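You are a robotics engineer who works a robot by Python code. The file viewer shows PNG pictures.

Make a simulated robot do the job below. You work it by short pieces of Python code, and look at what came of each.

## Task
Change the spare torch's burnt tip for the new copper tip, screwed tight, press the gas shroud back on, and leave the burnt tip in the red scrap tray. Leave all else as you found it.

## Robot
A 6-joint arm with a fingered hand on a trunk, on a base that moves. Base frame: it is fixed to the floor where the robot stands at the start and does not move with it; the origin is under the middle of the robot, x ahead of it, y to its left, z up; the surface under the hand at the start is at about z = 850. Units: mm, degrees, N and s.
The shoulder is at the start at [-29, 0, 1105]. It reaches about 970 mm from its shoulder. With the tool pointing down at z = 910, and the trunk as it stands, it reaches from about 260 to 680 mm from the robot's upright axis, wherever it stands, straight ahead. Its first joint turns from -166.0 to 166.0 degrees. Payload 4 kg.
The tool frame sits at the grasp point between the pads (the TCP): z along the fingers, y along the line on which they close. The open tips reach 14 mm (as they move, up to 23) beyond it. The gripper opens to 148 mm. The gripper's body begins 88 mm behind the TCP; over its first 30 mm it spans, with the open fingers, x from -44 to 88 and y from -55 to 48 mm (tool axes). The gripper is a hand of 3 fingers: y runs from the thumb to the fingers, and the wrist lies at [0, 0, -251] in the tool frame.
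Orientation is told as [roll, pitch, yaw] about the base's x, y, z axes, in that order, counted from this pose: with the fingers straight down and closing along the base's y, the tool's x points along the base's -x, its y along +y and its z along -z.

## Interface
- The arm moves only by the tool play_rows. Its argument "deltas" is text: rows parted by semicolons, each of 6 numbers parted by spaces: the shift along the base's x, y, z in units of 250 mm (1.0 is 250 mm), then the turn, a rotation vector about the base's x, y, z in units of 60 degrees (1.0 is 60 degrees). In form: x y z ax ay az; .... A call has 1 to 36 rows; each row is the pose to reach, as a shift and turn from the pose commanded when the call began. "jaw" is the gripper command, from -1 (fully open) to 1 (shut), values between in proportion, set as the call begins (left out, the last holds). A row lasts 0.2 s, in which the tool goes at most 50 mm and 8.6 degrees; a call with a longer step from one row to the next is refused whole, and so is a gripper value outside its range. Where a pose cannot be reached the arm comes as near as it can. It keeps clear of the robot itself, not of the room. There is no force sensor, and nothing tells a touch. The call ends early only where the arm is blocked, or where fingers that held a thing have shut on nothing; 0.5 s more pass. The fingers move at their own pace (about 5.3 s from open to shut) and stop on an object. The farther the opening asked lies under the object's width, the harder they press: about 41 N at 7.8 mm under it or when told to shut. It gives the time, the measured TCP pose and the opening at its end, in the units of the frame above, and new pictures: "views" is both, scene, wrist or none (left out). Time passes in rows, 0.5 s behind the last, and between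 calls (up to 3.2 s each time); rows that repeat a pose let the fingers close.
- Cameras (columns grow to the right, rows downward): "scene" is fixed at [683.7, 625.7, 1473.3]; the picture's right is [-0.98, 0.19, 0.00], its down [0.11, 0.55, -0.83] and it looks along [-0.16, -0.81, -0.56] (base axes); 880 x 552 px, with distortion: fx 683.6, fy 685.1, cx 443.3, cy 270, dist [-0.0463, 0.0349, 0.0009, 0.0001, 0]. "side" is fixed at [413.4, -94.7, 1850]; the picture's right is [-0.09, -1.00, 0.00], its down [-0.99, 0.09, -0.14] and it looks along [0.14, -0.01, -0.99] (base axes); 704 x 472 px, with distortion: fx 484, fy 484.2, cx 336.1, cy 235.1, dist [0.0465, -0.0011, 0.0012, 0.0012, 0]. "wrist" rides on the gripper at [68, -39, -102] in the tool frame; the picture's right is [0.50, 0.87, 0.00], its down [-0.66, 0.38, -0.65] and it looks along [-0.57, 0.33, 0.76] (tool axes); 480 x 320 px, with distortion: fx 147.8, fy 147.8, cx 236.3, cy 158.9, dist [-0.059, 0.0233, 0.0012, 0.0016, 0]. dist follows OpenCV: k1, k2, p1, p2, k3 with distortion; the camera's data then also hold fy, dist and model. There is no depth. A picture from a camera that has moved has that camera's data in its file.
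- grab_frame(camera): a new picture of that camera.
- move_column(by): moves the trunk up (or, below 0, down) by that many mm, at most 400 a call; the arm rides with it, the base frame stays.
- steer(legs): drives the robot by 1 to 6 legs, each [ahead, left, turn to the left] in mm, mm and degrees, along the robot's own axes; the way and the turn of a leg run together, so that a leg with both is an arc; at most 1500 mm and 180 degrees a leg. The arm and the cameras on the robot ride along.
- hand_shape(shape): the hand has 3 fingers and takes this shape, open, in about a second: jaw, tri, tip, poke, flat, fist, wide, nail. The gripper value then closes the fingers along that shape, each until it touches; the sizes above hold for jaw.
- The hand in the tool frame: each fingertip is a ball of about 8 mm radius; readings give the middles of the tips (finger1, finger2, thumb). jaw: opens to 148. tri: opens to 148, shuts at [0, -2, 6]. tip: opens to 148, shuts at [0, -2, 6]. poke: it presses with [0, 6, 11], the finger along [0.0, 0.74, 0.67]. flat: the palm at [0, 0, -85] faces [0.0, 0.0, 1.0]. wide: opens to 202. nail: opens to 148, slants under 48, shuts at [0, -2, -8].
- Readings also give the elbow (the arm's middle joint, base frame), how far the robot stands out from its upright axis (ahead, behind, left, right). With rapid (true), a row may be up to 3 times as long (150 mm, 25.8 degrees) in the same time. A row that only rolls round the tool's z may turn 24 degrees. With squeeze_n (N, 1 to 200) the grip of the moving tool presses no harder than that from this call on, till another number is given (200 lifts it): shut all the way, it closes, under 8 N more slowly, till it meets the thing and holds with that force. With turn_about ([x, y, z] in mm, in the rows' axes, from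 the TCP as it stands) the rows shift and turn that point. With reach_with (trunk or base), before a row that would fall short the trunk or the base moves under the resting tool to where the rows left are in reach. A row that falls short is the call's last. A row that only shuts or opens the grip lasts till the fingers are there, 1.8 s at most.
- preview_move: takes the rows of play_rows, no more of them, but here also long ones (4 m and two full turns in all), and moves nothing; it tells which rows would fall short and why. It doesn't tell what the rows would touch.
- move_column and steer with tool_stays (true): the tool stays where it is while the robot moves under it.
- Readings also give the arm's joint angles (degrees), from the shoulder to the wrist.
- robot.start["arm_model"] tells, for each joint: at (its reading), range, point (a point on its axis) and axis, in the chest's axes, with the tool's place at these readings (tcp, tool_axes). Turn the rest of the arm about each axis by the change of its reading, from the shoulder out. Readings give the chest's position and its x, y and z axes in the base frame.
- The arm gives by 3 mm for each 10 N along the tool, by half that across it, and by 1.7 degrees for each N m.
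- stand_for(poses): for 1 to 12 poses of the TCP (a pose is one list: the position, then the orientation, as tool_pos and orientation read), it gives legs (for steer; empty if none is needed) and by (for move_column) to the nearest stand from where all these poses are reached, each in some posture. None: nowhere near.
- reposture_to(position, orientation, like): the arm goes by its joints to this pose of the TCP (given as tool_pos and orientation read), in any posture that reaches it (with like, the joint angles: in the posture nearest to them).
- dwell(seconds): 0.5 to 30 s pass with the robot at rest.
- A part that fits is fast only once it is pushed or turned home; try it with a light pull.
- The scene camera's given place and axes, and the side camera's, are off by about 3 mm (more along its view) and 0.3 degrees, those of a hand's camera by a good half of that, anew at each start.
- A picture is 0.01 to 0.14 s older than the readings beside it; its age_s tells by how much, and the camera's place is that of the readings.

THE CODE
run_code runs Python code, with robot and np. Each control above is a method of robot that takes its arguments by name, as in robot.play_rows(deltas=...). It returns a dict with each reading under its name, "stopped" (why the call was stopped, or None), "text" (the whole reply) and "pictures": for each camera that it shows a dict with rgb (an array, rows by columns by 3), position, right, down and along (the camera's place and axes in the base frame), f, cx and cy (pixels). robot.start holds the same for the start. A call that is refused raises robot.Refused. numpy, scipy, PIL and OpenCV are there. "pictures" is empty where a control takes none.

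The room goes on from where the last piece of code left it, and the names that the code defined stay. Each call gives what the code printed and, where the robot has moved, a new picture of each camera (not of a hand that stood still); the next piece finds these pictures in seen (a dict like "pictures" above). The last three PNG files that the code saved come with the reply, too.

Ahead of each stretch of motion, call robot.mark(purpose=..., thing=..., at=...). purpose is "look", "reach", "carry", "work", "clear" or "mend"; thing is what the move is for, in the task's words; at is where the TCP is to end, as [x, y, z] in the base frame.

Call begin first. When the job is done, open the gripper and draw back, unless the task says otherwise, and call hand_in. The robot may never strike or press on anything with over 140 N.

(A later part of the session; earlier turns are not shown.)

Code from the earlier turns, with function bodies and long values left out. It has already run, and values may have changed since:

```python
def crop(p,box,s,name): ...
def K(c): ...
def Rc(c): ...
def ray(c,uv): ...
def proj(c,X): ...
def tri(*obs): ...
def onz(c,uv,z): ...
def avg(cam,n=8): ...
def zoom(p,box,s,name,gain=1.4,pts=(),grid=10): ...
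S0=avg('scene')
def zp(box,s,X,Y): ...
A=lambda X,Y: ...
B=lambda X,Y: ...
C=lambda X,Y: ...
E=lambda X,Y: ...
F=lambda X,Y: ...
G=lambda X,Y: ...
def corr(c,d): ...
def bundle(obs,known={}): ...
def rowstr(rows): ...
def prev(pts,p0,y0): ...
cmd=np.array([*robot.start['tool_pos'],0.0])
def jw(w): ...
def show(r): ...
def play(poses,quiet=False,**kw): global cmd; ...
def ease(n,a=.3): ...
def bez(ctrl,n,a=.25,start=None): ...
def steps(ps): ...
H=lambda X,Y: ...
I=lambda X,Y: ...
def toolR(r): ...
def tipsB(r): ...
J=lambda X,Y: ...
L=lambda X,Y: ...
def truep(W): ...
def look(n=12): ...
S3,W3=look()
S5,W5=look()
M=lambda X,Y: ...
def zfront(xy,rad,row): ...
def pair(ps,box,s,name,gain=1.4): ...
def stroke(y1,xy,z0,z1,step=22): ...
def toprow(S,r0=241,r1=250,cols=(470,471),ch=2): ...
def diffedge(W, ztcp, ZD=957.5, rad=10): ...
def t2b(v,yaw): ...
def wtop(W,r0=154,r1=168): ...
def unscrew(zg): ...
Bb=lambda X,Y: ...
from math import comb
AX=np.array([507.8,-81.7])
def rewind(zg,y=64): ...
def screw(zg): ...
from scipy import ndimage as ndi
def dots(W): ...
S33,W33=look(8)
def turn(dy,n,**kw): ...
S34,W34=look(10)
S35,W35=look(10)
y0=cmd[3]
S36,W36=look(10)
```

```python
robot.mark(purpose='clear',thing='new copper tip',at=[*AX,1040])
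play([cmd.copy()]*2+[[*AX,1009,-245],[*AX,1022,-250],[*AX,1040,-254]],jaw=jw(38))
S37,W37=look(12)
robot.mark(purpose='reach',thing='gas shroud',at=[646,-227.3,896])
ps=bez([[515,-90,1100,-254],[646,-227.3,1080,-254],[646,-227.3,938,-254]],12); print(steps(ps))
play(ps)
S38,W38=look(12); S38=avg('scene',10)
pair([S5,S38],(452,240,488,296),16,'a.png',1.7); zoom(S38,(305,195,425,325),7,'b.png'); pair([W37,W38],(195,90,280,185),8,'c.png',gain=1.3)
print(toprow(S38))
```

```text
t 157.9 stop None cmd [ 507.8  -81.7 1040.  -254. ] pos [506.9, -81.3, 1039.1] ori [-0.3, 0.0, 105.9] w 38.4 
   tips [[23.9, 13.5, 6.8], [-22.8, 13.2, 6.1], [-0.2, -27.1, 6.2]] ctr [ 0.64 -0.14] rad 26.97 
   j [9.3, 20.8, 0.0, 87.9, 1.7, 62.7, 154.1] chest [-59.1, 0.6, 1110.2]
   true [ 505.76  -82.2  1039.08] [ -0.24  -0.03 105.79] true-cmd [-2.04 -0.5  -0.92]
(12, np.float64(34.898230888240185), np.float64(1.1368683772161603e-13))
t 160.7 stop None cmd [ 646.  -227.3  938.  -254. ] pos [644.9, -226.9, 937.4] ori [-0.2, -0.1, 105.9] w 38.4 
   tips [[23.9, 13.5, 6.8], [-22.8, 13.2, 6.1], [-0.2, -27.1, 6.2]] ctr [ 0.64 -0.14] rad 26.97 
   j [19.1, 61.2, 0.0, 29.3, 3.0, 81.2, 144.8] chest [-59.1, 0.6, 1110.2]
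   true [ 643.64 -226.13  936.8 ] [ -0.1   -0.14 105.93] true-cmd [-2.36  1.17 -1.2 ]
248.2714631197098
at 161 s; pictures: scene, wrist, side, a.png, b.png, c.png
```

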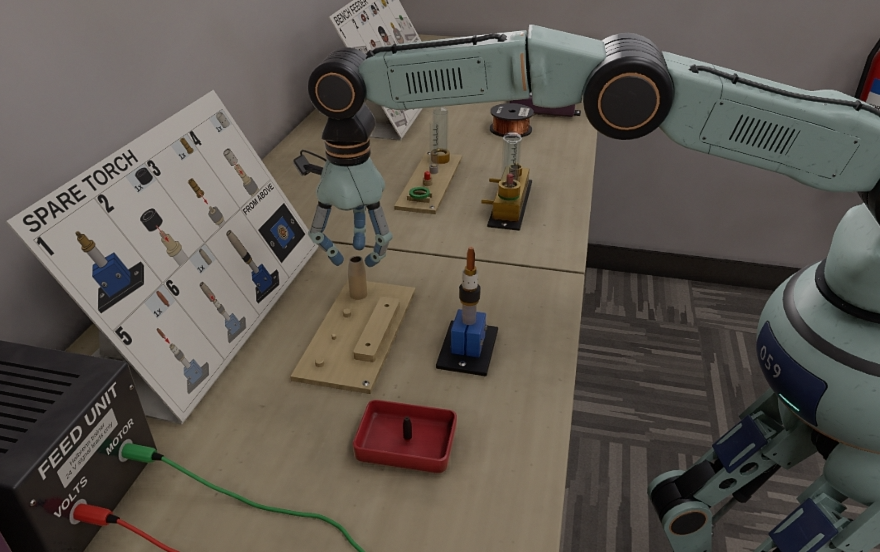

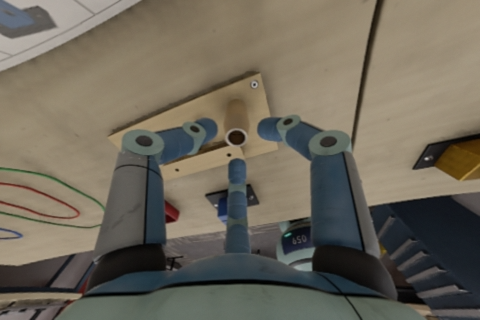

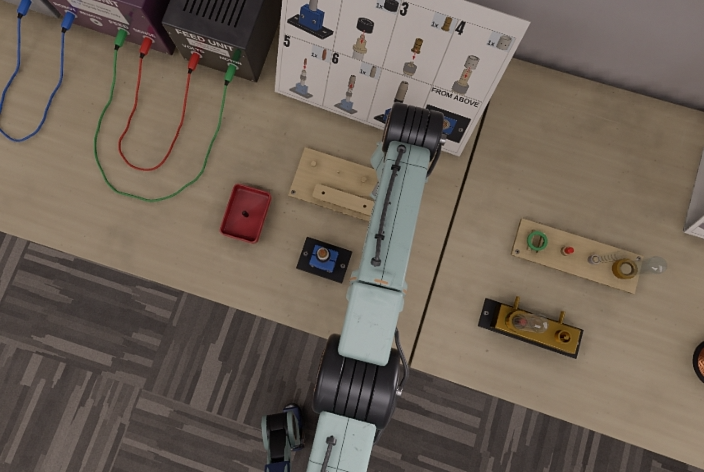

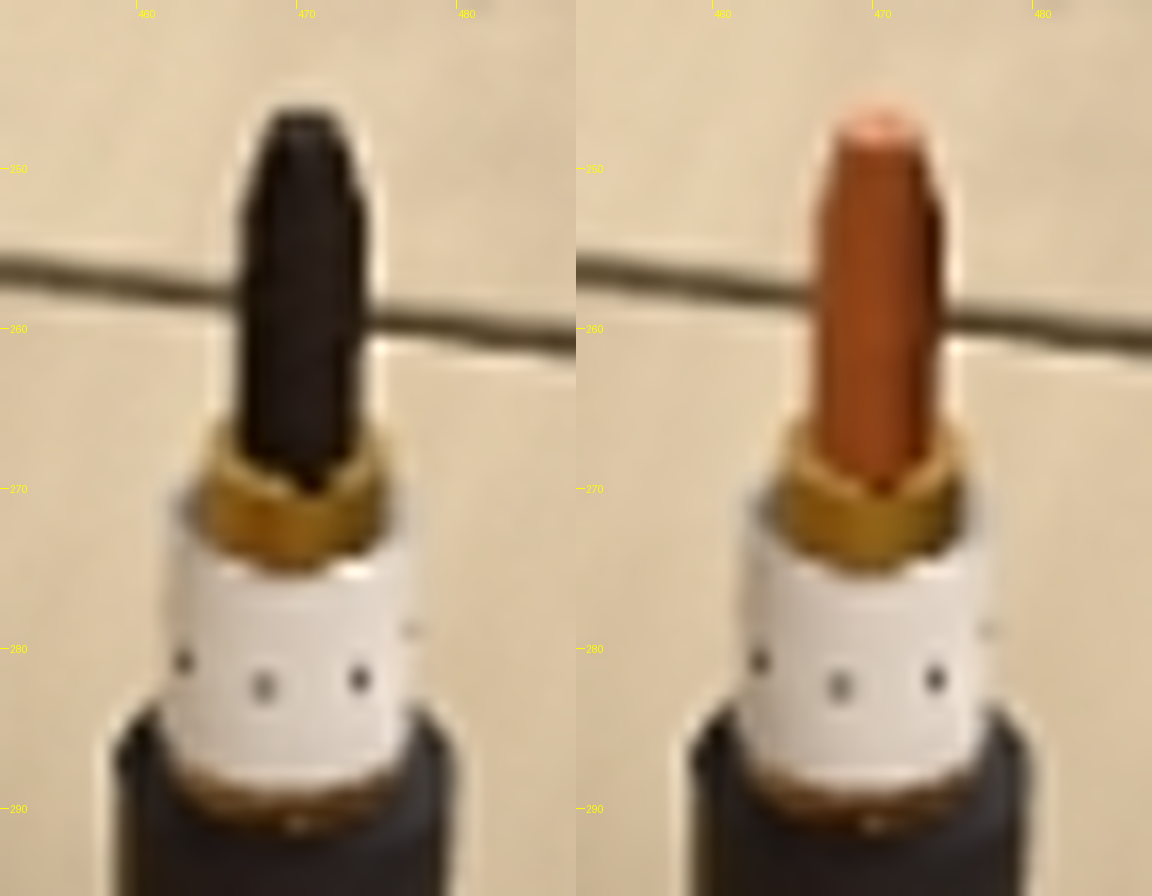

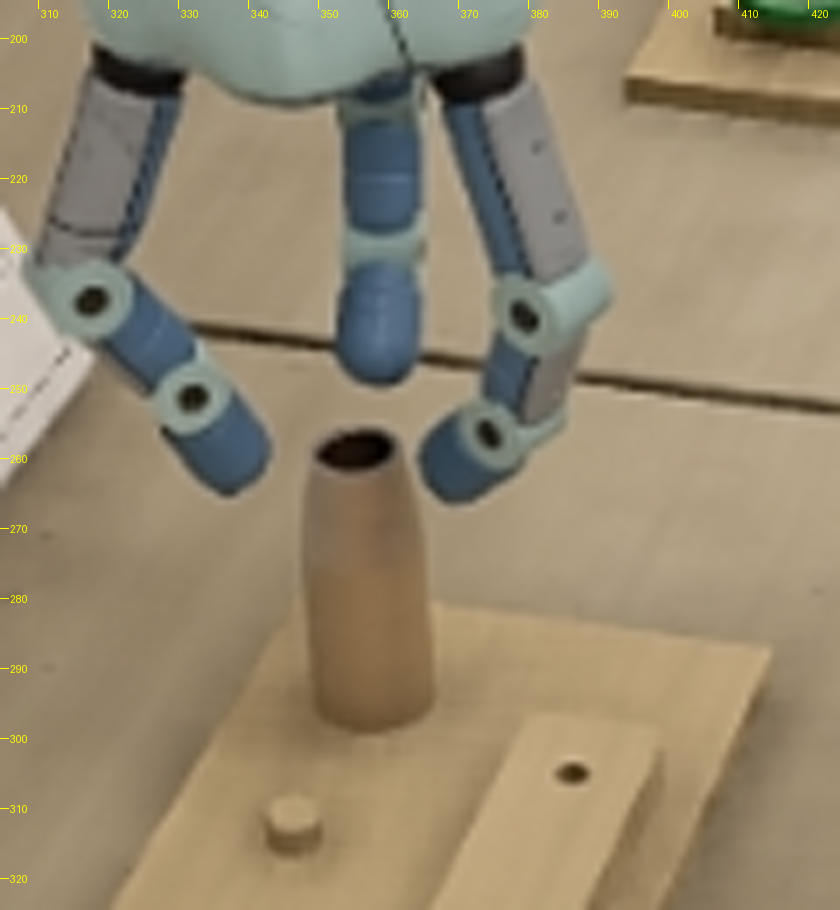

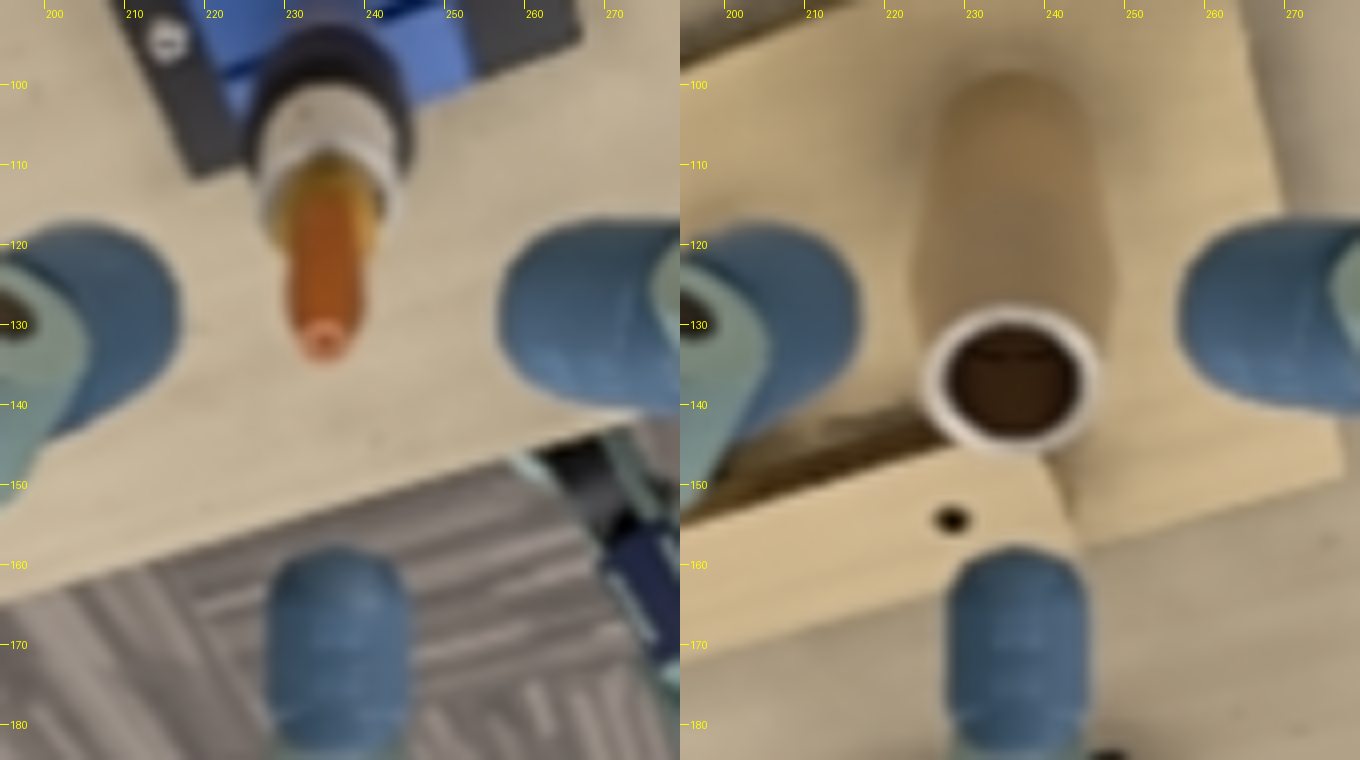

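```python
PG=np.array([646.3,-227.3])
play(bez([[*PG,896.5,-254]],5),jaw=jw(34))
S39,W39=look(8)
play([cmd.copy()],jaw=1,squeeze_n=35)
S40,W40=look(10)
pair([S39,S40],(315,235,400,315),8,'b.png'); pair([W39,W40],(195,100,280,195),8,'c.png',gain=1.3)
```

```text
t 162.1 stop None cmd [ 646.3 -227.3  896.5 -254. ] pos [648.4, -226.3, 897.0] ori [-0.3, 0.0, 105.9] w 34.8 
   tips [[20.7, 11.8, 6.0], [-22.6, 11.4, 6.0], [0.0, -24.9, 6.2]] ctr [-0.84 -0.24] rad 24.68 
   j [18.9, 63.6, 0.0, 31.2, 3.0, 76.9, 144.7] chest [-59.2, 0.6, 1110.2]
   true [ 646.59 -225.36  897.55] [ -0.24  -0.18 105.79] true-cmd [0.29 1.94 1.05]
t 163.4 stop None cmd [ 646.3 -227.3  896.5 -254. ] pos [648.3, -226.4, 896.5] ori [-0.3, 0.0, 105.9] w 24.1 
   tips [[14.9, 8.7, 4.1], [-16.6, 9.8, 4.7], [-0.4, -17.3, 4.5]] ctr [-1.15  0.64] rad 17.96 
   j [18.9, 63.6, 0.0, 31.3, 3.0, 76.8, 144.7] chest [-59.1, 0.6, 1110.2]
   true [ 646.56 -225.34  897.17] [ -0.22  -0.19 105.79] true-cmd [0.26 1.96 0.67]
at 163 s; pictures: scene, wrist, side, b.png, c.png
```

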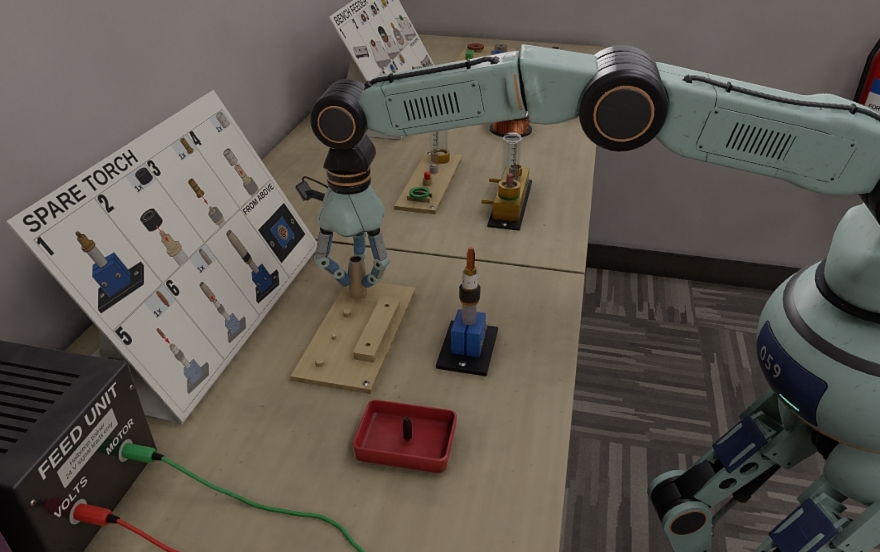

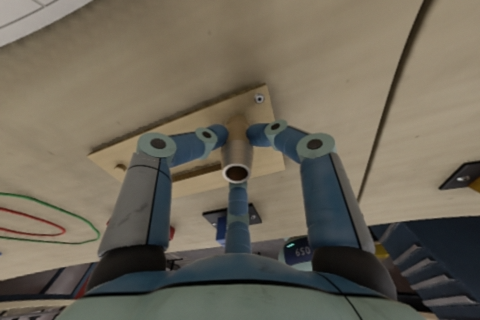

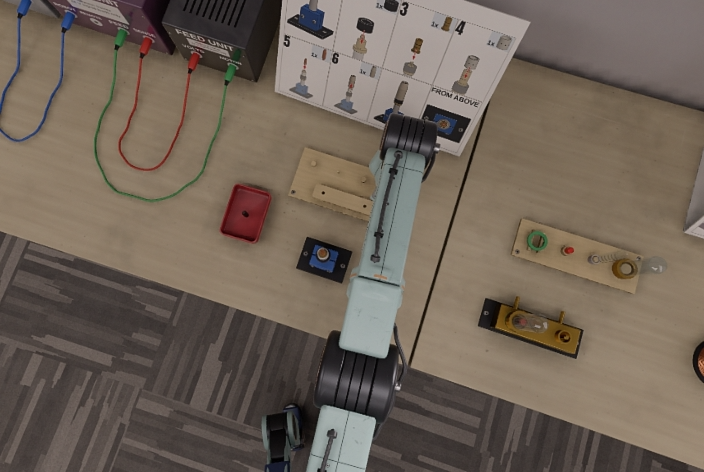

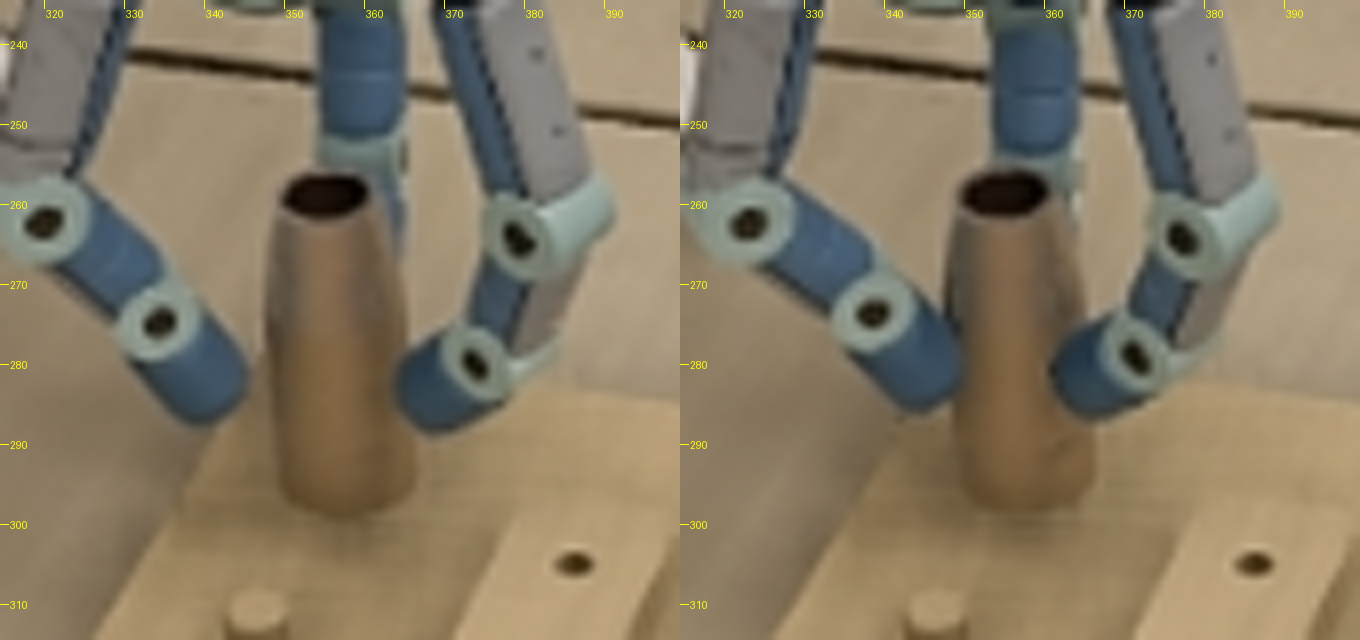

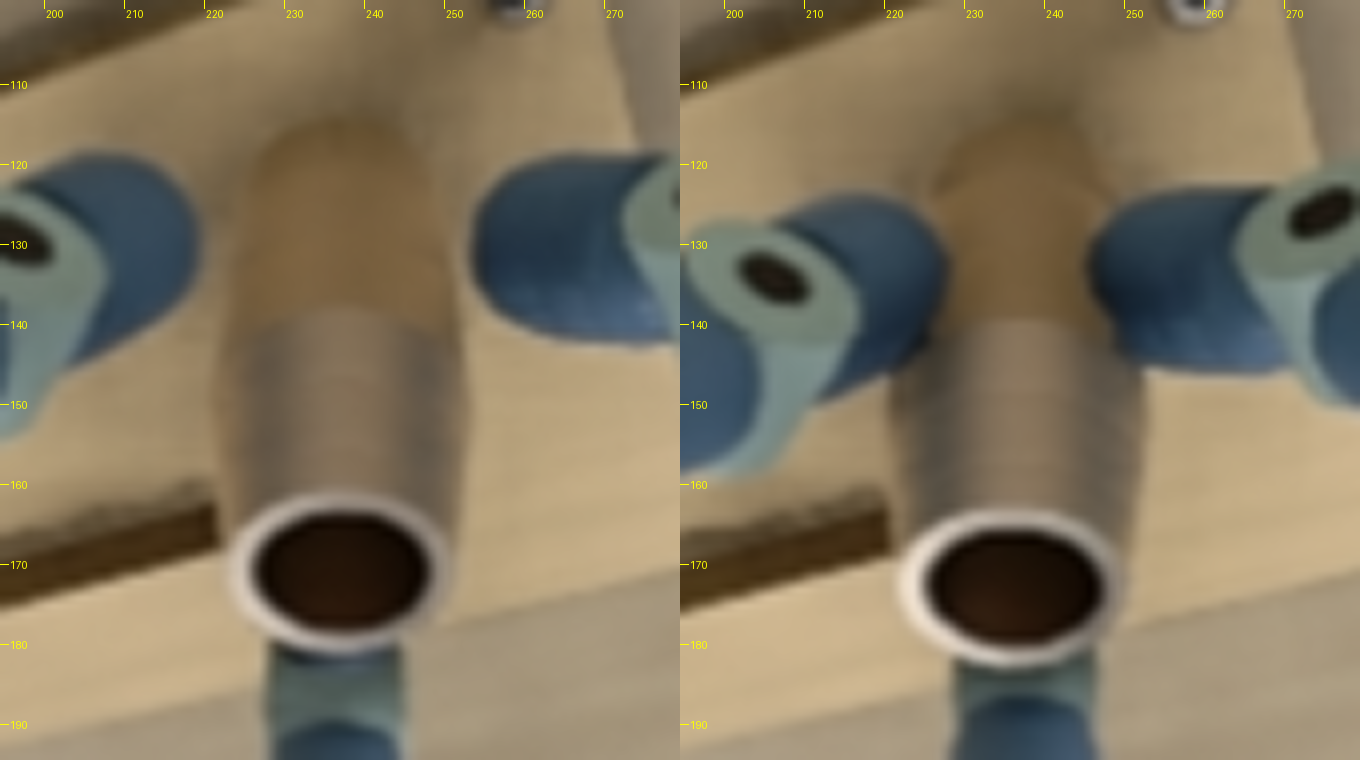

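```python
robot.mark(purpose='carry',thing='gas shroud',at=[*AX,992])
up=[[*PG,z,-254] for z in (900,909,924)]
ctrl=np.array([up[-1],[*PG,1090,-254],[*AX,1145,-254],[*AX,1060,-254]])
n=12; v=np.minimum(1,.6+np.arange(n)*.2); v[-2:]=[.85,.65]; ts=np.cumsum(v)/v.sum()
ps=up+[sum(comb(3,i)*t**i*(1-t)**(3-i)*ctrl[i] for i in range(4)) for t in ts]+[[*AX,z,-254] for z in (1050,1040,1032,1027)]
print(steps(ps)); print(np.array(ps)[-10:])
play(ps)
S41,W41=look(14)
print('off',t2b(diffedge(W41,truep(W41)[0][2],954.6)[0],-254))
zoom(S41,(435,205,505,310),10,'a.png',gain=1.6); zoom(W41,(205,90,270,190),10,'b.png',gain=1.5)
```

```text
(19, np.float64(38.22694524202338), np.float64(8.526512829121202e-14))
[[ 559.13 -135.66 1095.73 -254.  ]
 [ 541.47 -117.1  1099.54 -254.  ]
 [ 526.32 -101.16 1096.74 -254.  ]
 [ 514.95  -89.21 1087.21 -254.  ]
 [ 509.22  -83.19 1073.72 -254.  ]
 [ 507.8   -81.7  1060.   -254.  ]
 [ 507.8   -81.7  1050.   -254.  ]
 [ 507.8   -81.7  1040.   -254.  ]
 [ 507.8   -81.7  1032.   -254.  ]
 [ 507.8   -81.7  1027.   -254.  ]]
t 167.6 stop None cmd [ 507.8  -81.7 1027.  -254. ] pos [507.1, -81.4, 1026.6] ori [0.0, -0.2, 105.9] w 24.1 
   tips [[13.2, 9.4, 3.6], [-17.2, 10.3, 4.7], [0.0, -16.9, 4.7]] ctr [-2.27  0.7 ] rad 17.75 
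   j [9.2, 21.9, 0.0, 88.3, 1.7, 61.5, 154.2] chest [-59.1, 0.6, 1110.2]
   true [ 506.16  -80.11 1026.48] [  0.11  -0.34 105.85] true-cmd [-1.64  1.59 -0.52]
off [ 0.91 -1.37]
at 168 s; pictures: scene, wrist, side, a.png, b.png
```

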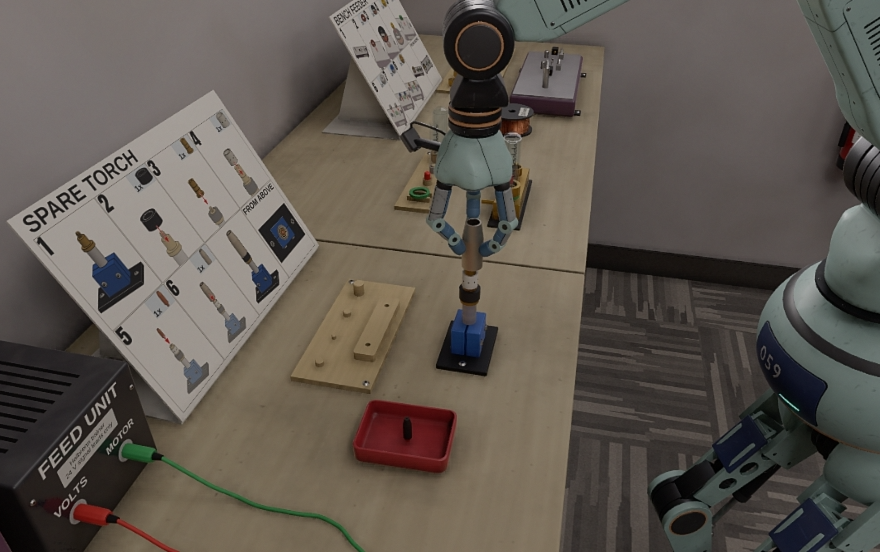

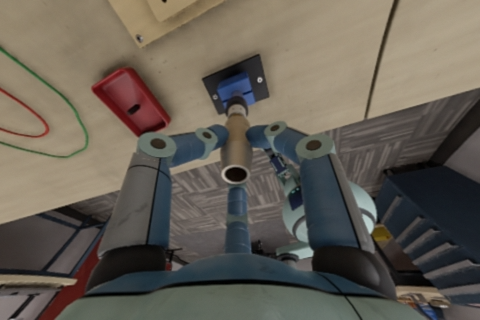

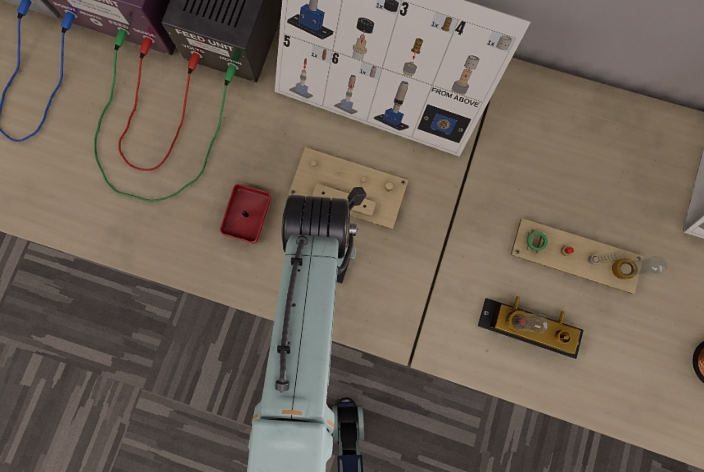

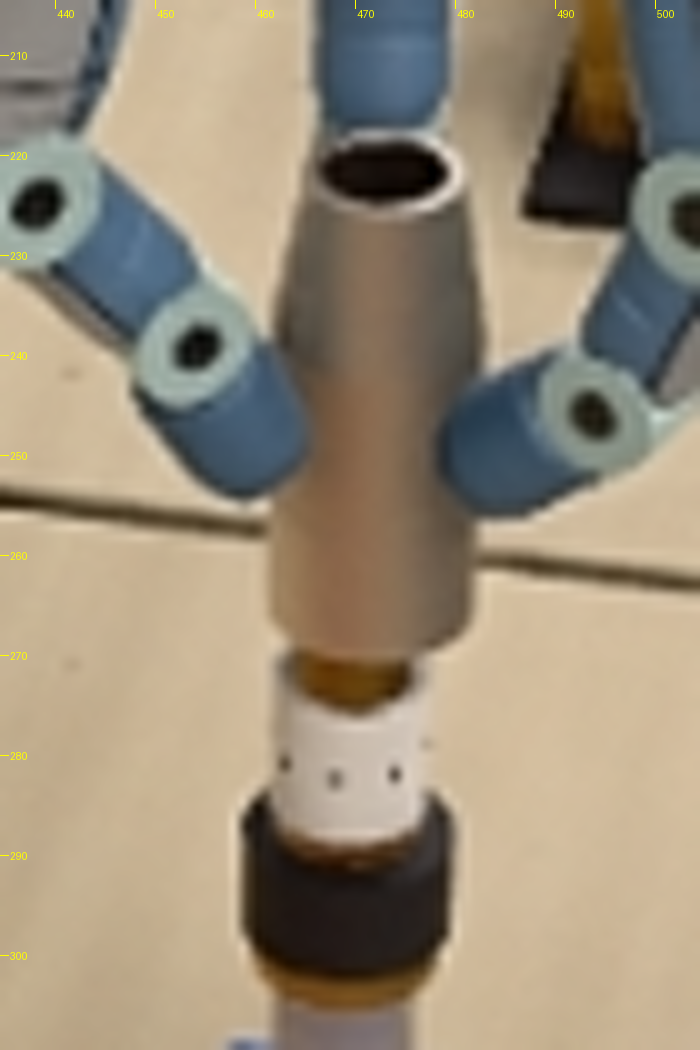

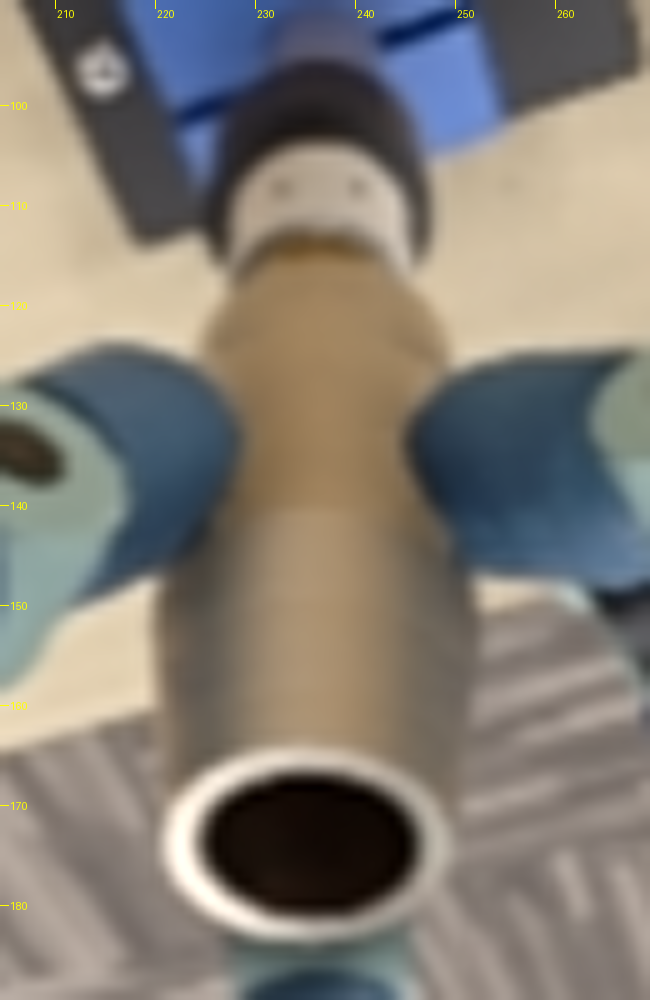

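```python
SX=np.array([509.4,-82.5])
play([[*SX,1023,-254],[*SX,1019,-254]])
S42,W42=look(14)
print('off',t2b(diffedge(W42,truep(W42)[0][2],954.6)[0],-254))
zoom(S42,(435,205,505,310),10,'a.png',gain=1.6); zoom(W42,(205,90,270,190),10,'b.png',gain=1.5)
```

```text
t 168.3 stop None cmd [ 509.4  -82.5 1019.  -254. ] pos [509.2, -81.5, 1018.1] ori [0.0, -0.2, 105.9] w 24.1 
   tips [[13.6, 7.4, 4.0], [-17.2, 10.3, 4.7], [-0.4, -17.5, 5.0]] ctr [-2.62  0.13] rad 17.77 
   j [9.2, 22.7, 0.0, 88.4, 1.7, 60.6, 154.2] chest [-59.1, 0.6, 1110.2]
   true [ 507.6   -81.36 1018.58] [  0.12  -0.25 105.84] true-cmd [-1.8   1.14 -0.42]
off [-0.97 -0.7 ]
at 168 s; pictures: scene, wrist, side, a.png, b.png
```

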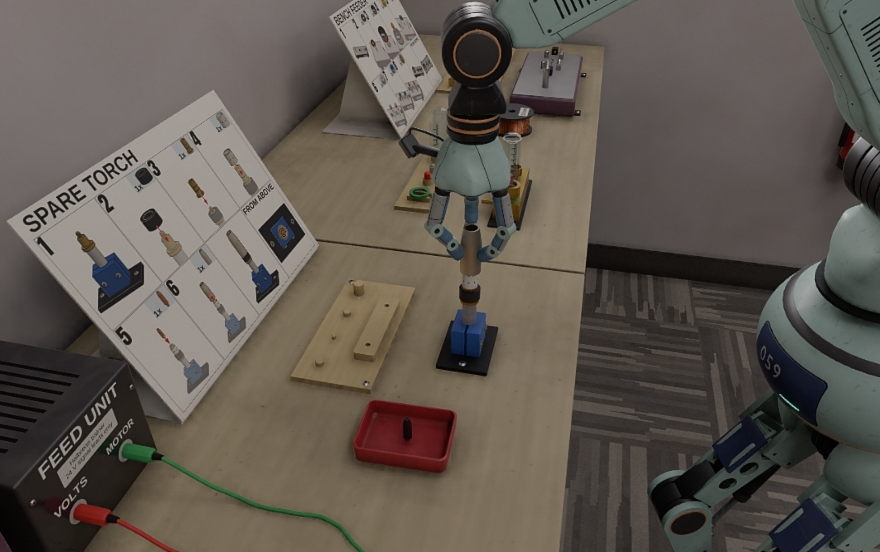

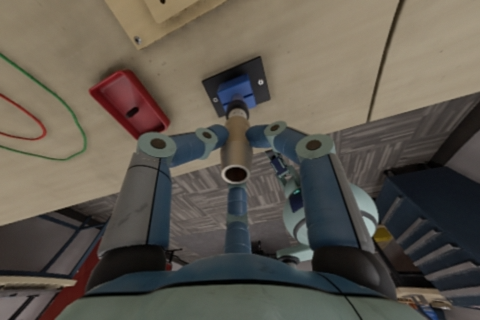

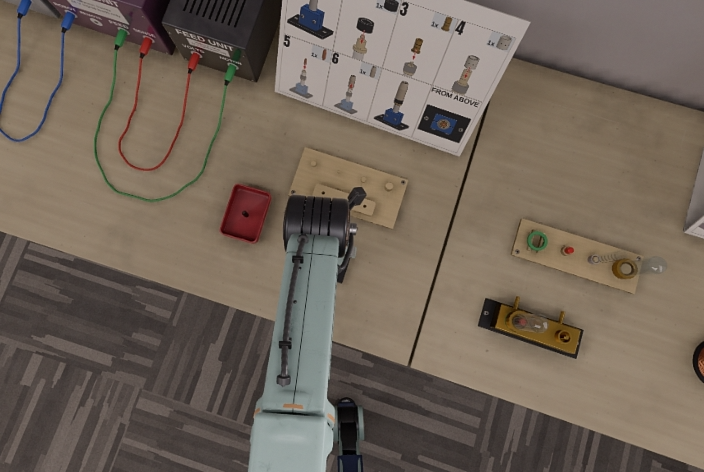

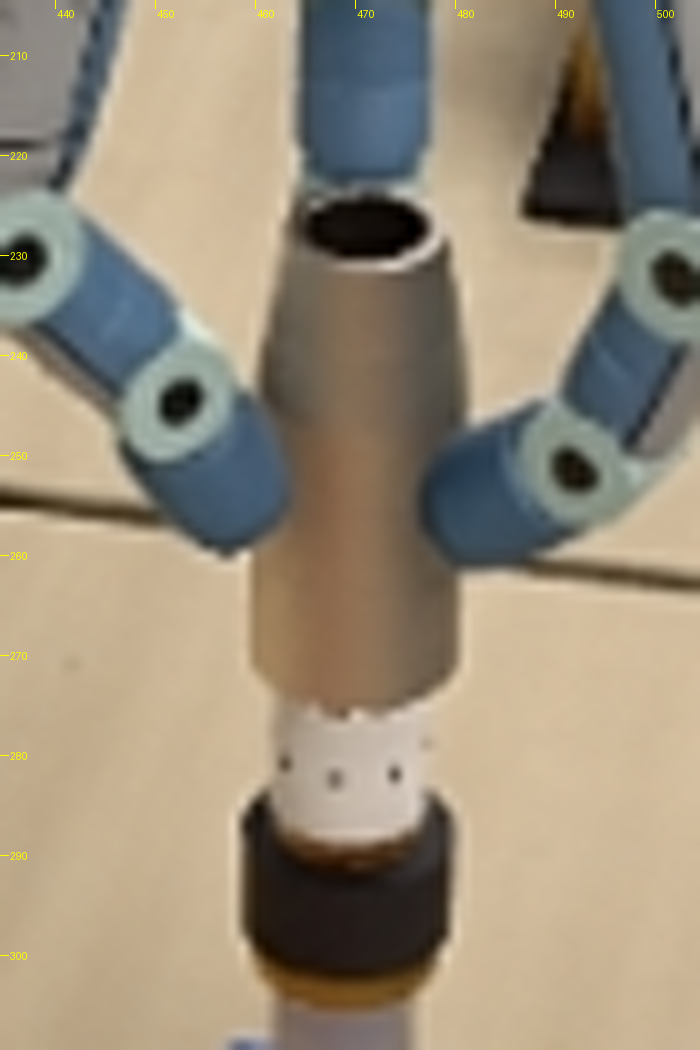

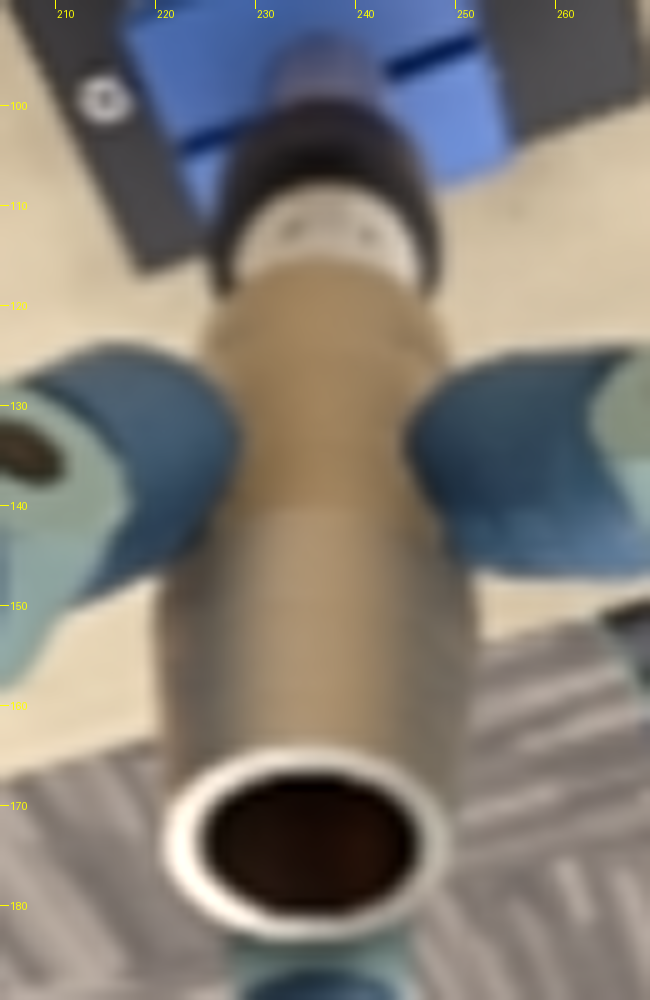

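```python
robot.mark(purpose='work',thing='gas shroud',at=[509,-83,986])
play([[509.3,-82.6,1015,-254],[509.3,-82.6,1011,-254],[509.2,-82.7,1006,-254],[509.1,-82.8,1001,-254],[509,-82.9,996,-254],[509,-83,992,-254],[509,-83,989,-254]])
S43,W43=look(14)
def mouth(S):
    a=S['f32'][232:254,460:482].mean(2); m=np.clip(45-a,0,None); lab,n=ndi.label(m>0); k=1+np.argmax(ndi.sum(m,lab,range(1,n+1))); cy,cx=ndi.center_of_mass(m*(lab==k)); return np.array([cx+460,cy+232])
print(mouth(S0),mouth(S3),mouth(S43))
pair([S3,S43],(435,215,505,315),9,'a.png',gain=1.6); pair([W3,W43],(205,90,270,190),9,'b.png',gain=1.5)
```

```text
t 170.2 stop None cmd [ 509.  -83.  989. -254.] pos [508.7, -81.5, 991.2] ori [-0.1, -0.3, 105.9] w 24.3 
   tips [[13.6, 7.4, 4.0], [-15.4, 10.3, 5.0], [-0.8, -17.2, 4.3]] ctr [-1.8 -0.1] rad 17.13 
   j [9.2, 24.4, 0.0, 90.3, 1.9, 56.9, 153.9] chest [-59.3, 0.7, 1110.2]
   true [508.27 -81.67 991.18] [ -0.03  -0.25 105.81] true-cmd [-0.73  1.33  2.18]
[470.89 245.11] [470.33 245.07] [470.45 245.11]
at 170 s; pictures: scene, wrist, side, a.png, b.png
```

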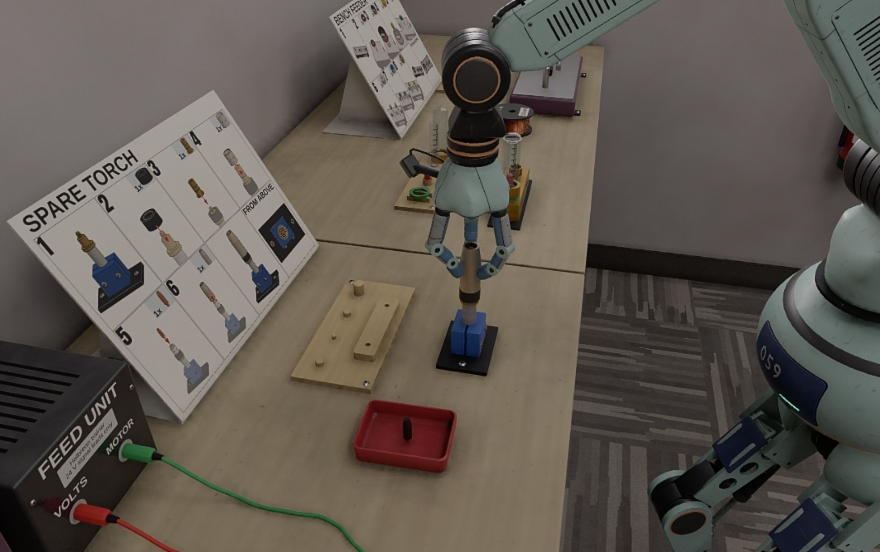

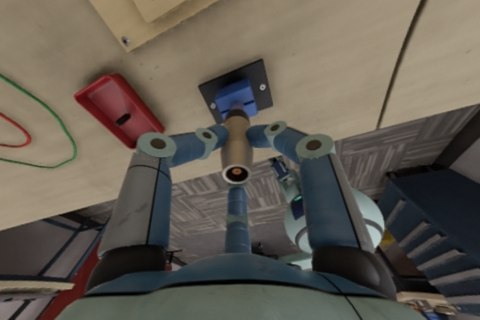

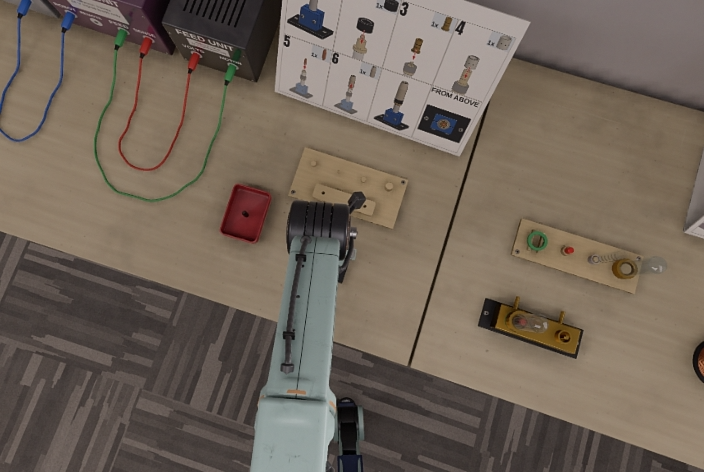

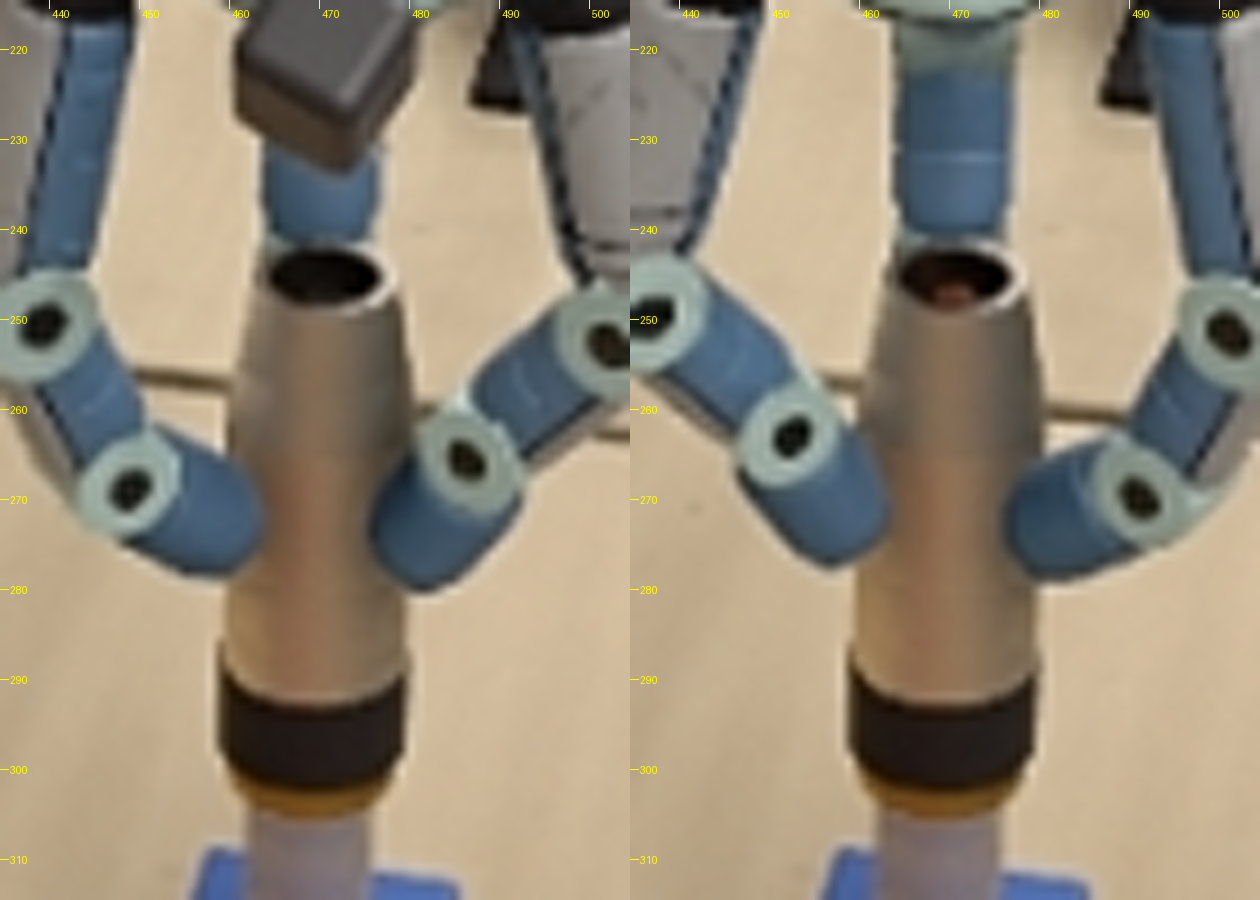

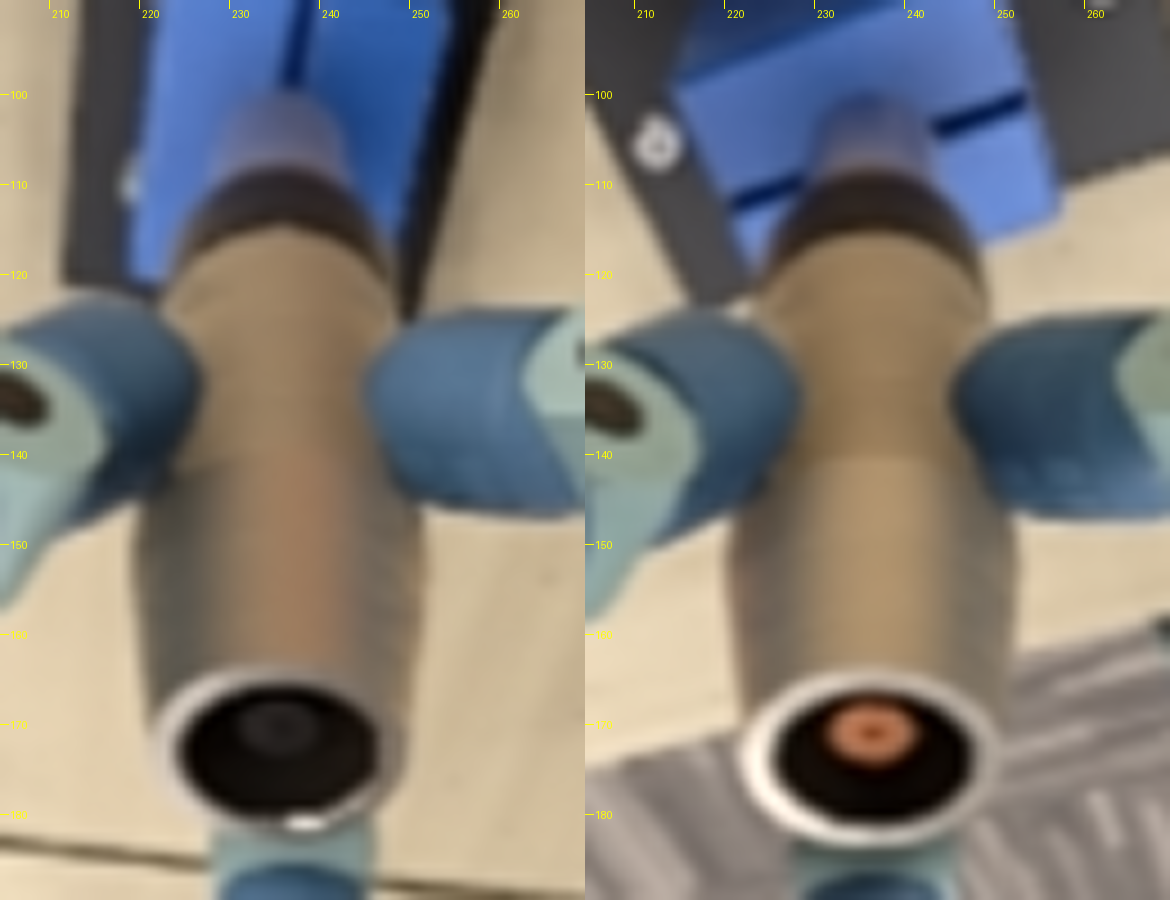

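```python
play([[508.8,-82.8,986,-254],[508.8,-82.8,983,-254]])
S44,W44=look(10)
def rim(S):
    a=S['f32'][286:298,465:474,0].mean(1); h=(a[:2].mean()+a[-2:].mean())/2; i=np.argmax(a<h); return 286+i-1+(a[i-1]-h)/(a[i-1]-a[i])
print(mouth(S44),rim(S0),rim(S43),rim(S44))
robot.mark(purpose='work',thing='gas shroud',at=[508.8,-82.8,993.3])
play([[508.8,-82.8,988,-254],[508.8,-82.8,991.5,-254],[508.8,-82.8,993.3,-254]])
S45,W45=look(10)
print(mouth(S45),rim(S45))
pair([S44,S45],(435,215,505,315),9,'a.png',gain=1.6); pair([W44,W45],(205,90,270,190),9,'b.png',gain=1.5)
```

```text
t 171.1 stop None cmd [ 508.8  -82.8  983.  -254. ] pos [509.2, -81.5, 990.7] ori [-0.2, -0.2, 105.8] w 24.9 
   tips [[13.7, 9.0, 4.4], [-16.3, 9.8, 3.9], [0.8, -16.7, 3.8]] ctr [-1.54  0.56] rad 17.42 
   j [9.2, 24.6, 0.0, 90.3, 2.0, 56.6, 153.9] chest [-60.5, 1.1, 1110.9]
   true [508.33 -81.94 990.86] [ -0.11  -0.28 105.78] true-cmd [-0.47  0.86  7.86]
[470.44 245.15] 292.76683854334516 292.75156936597614 292.7437539038101
t 172.2 stop None cmd [ 508.8  -82.8  993.3 -254. ] pos [509.9, -81.7, 991.2] ori [0.0, -0.2, 105.8] w 24.5 
   tips [[13.7, 9.0, 4.4], [-15.4, 9.7, 5.4], [0.8, -16.7, 3.8]] ctr [-1.07  0.32] rad 17.13 
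   j [9.2, 24.4, 0.0, 90.3, 1.9, 57.1, 154.0] chest [-58.2, 0.1, 1110.8]
   true [509.5  -80.23 991.45] [  0.06  -0.34 105.78] true-cmd [ 0.7   2.57 -1.85]
[470.45 245.12] 292.7452190006169
at 172 s; pictures: scene, wrist, side, a.png, b.png
```

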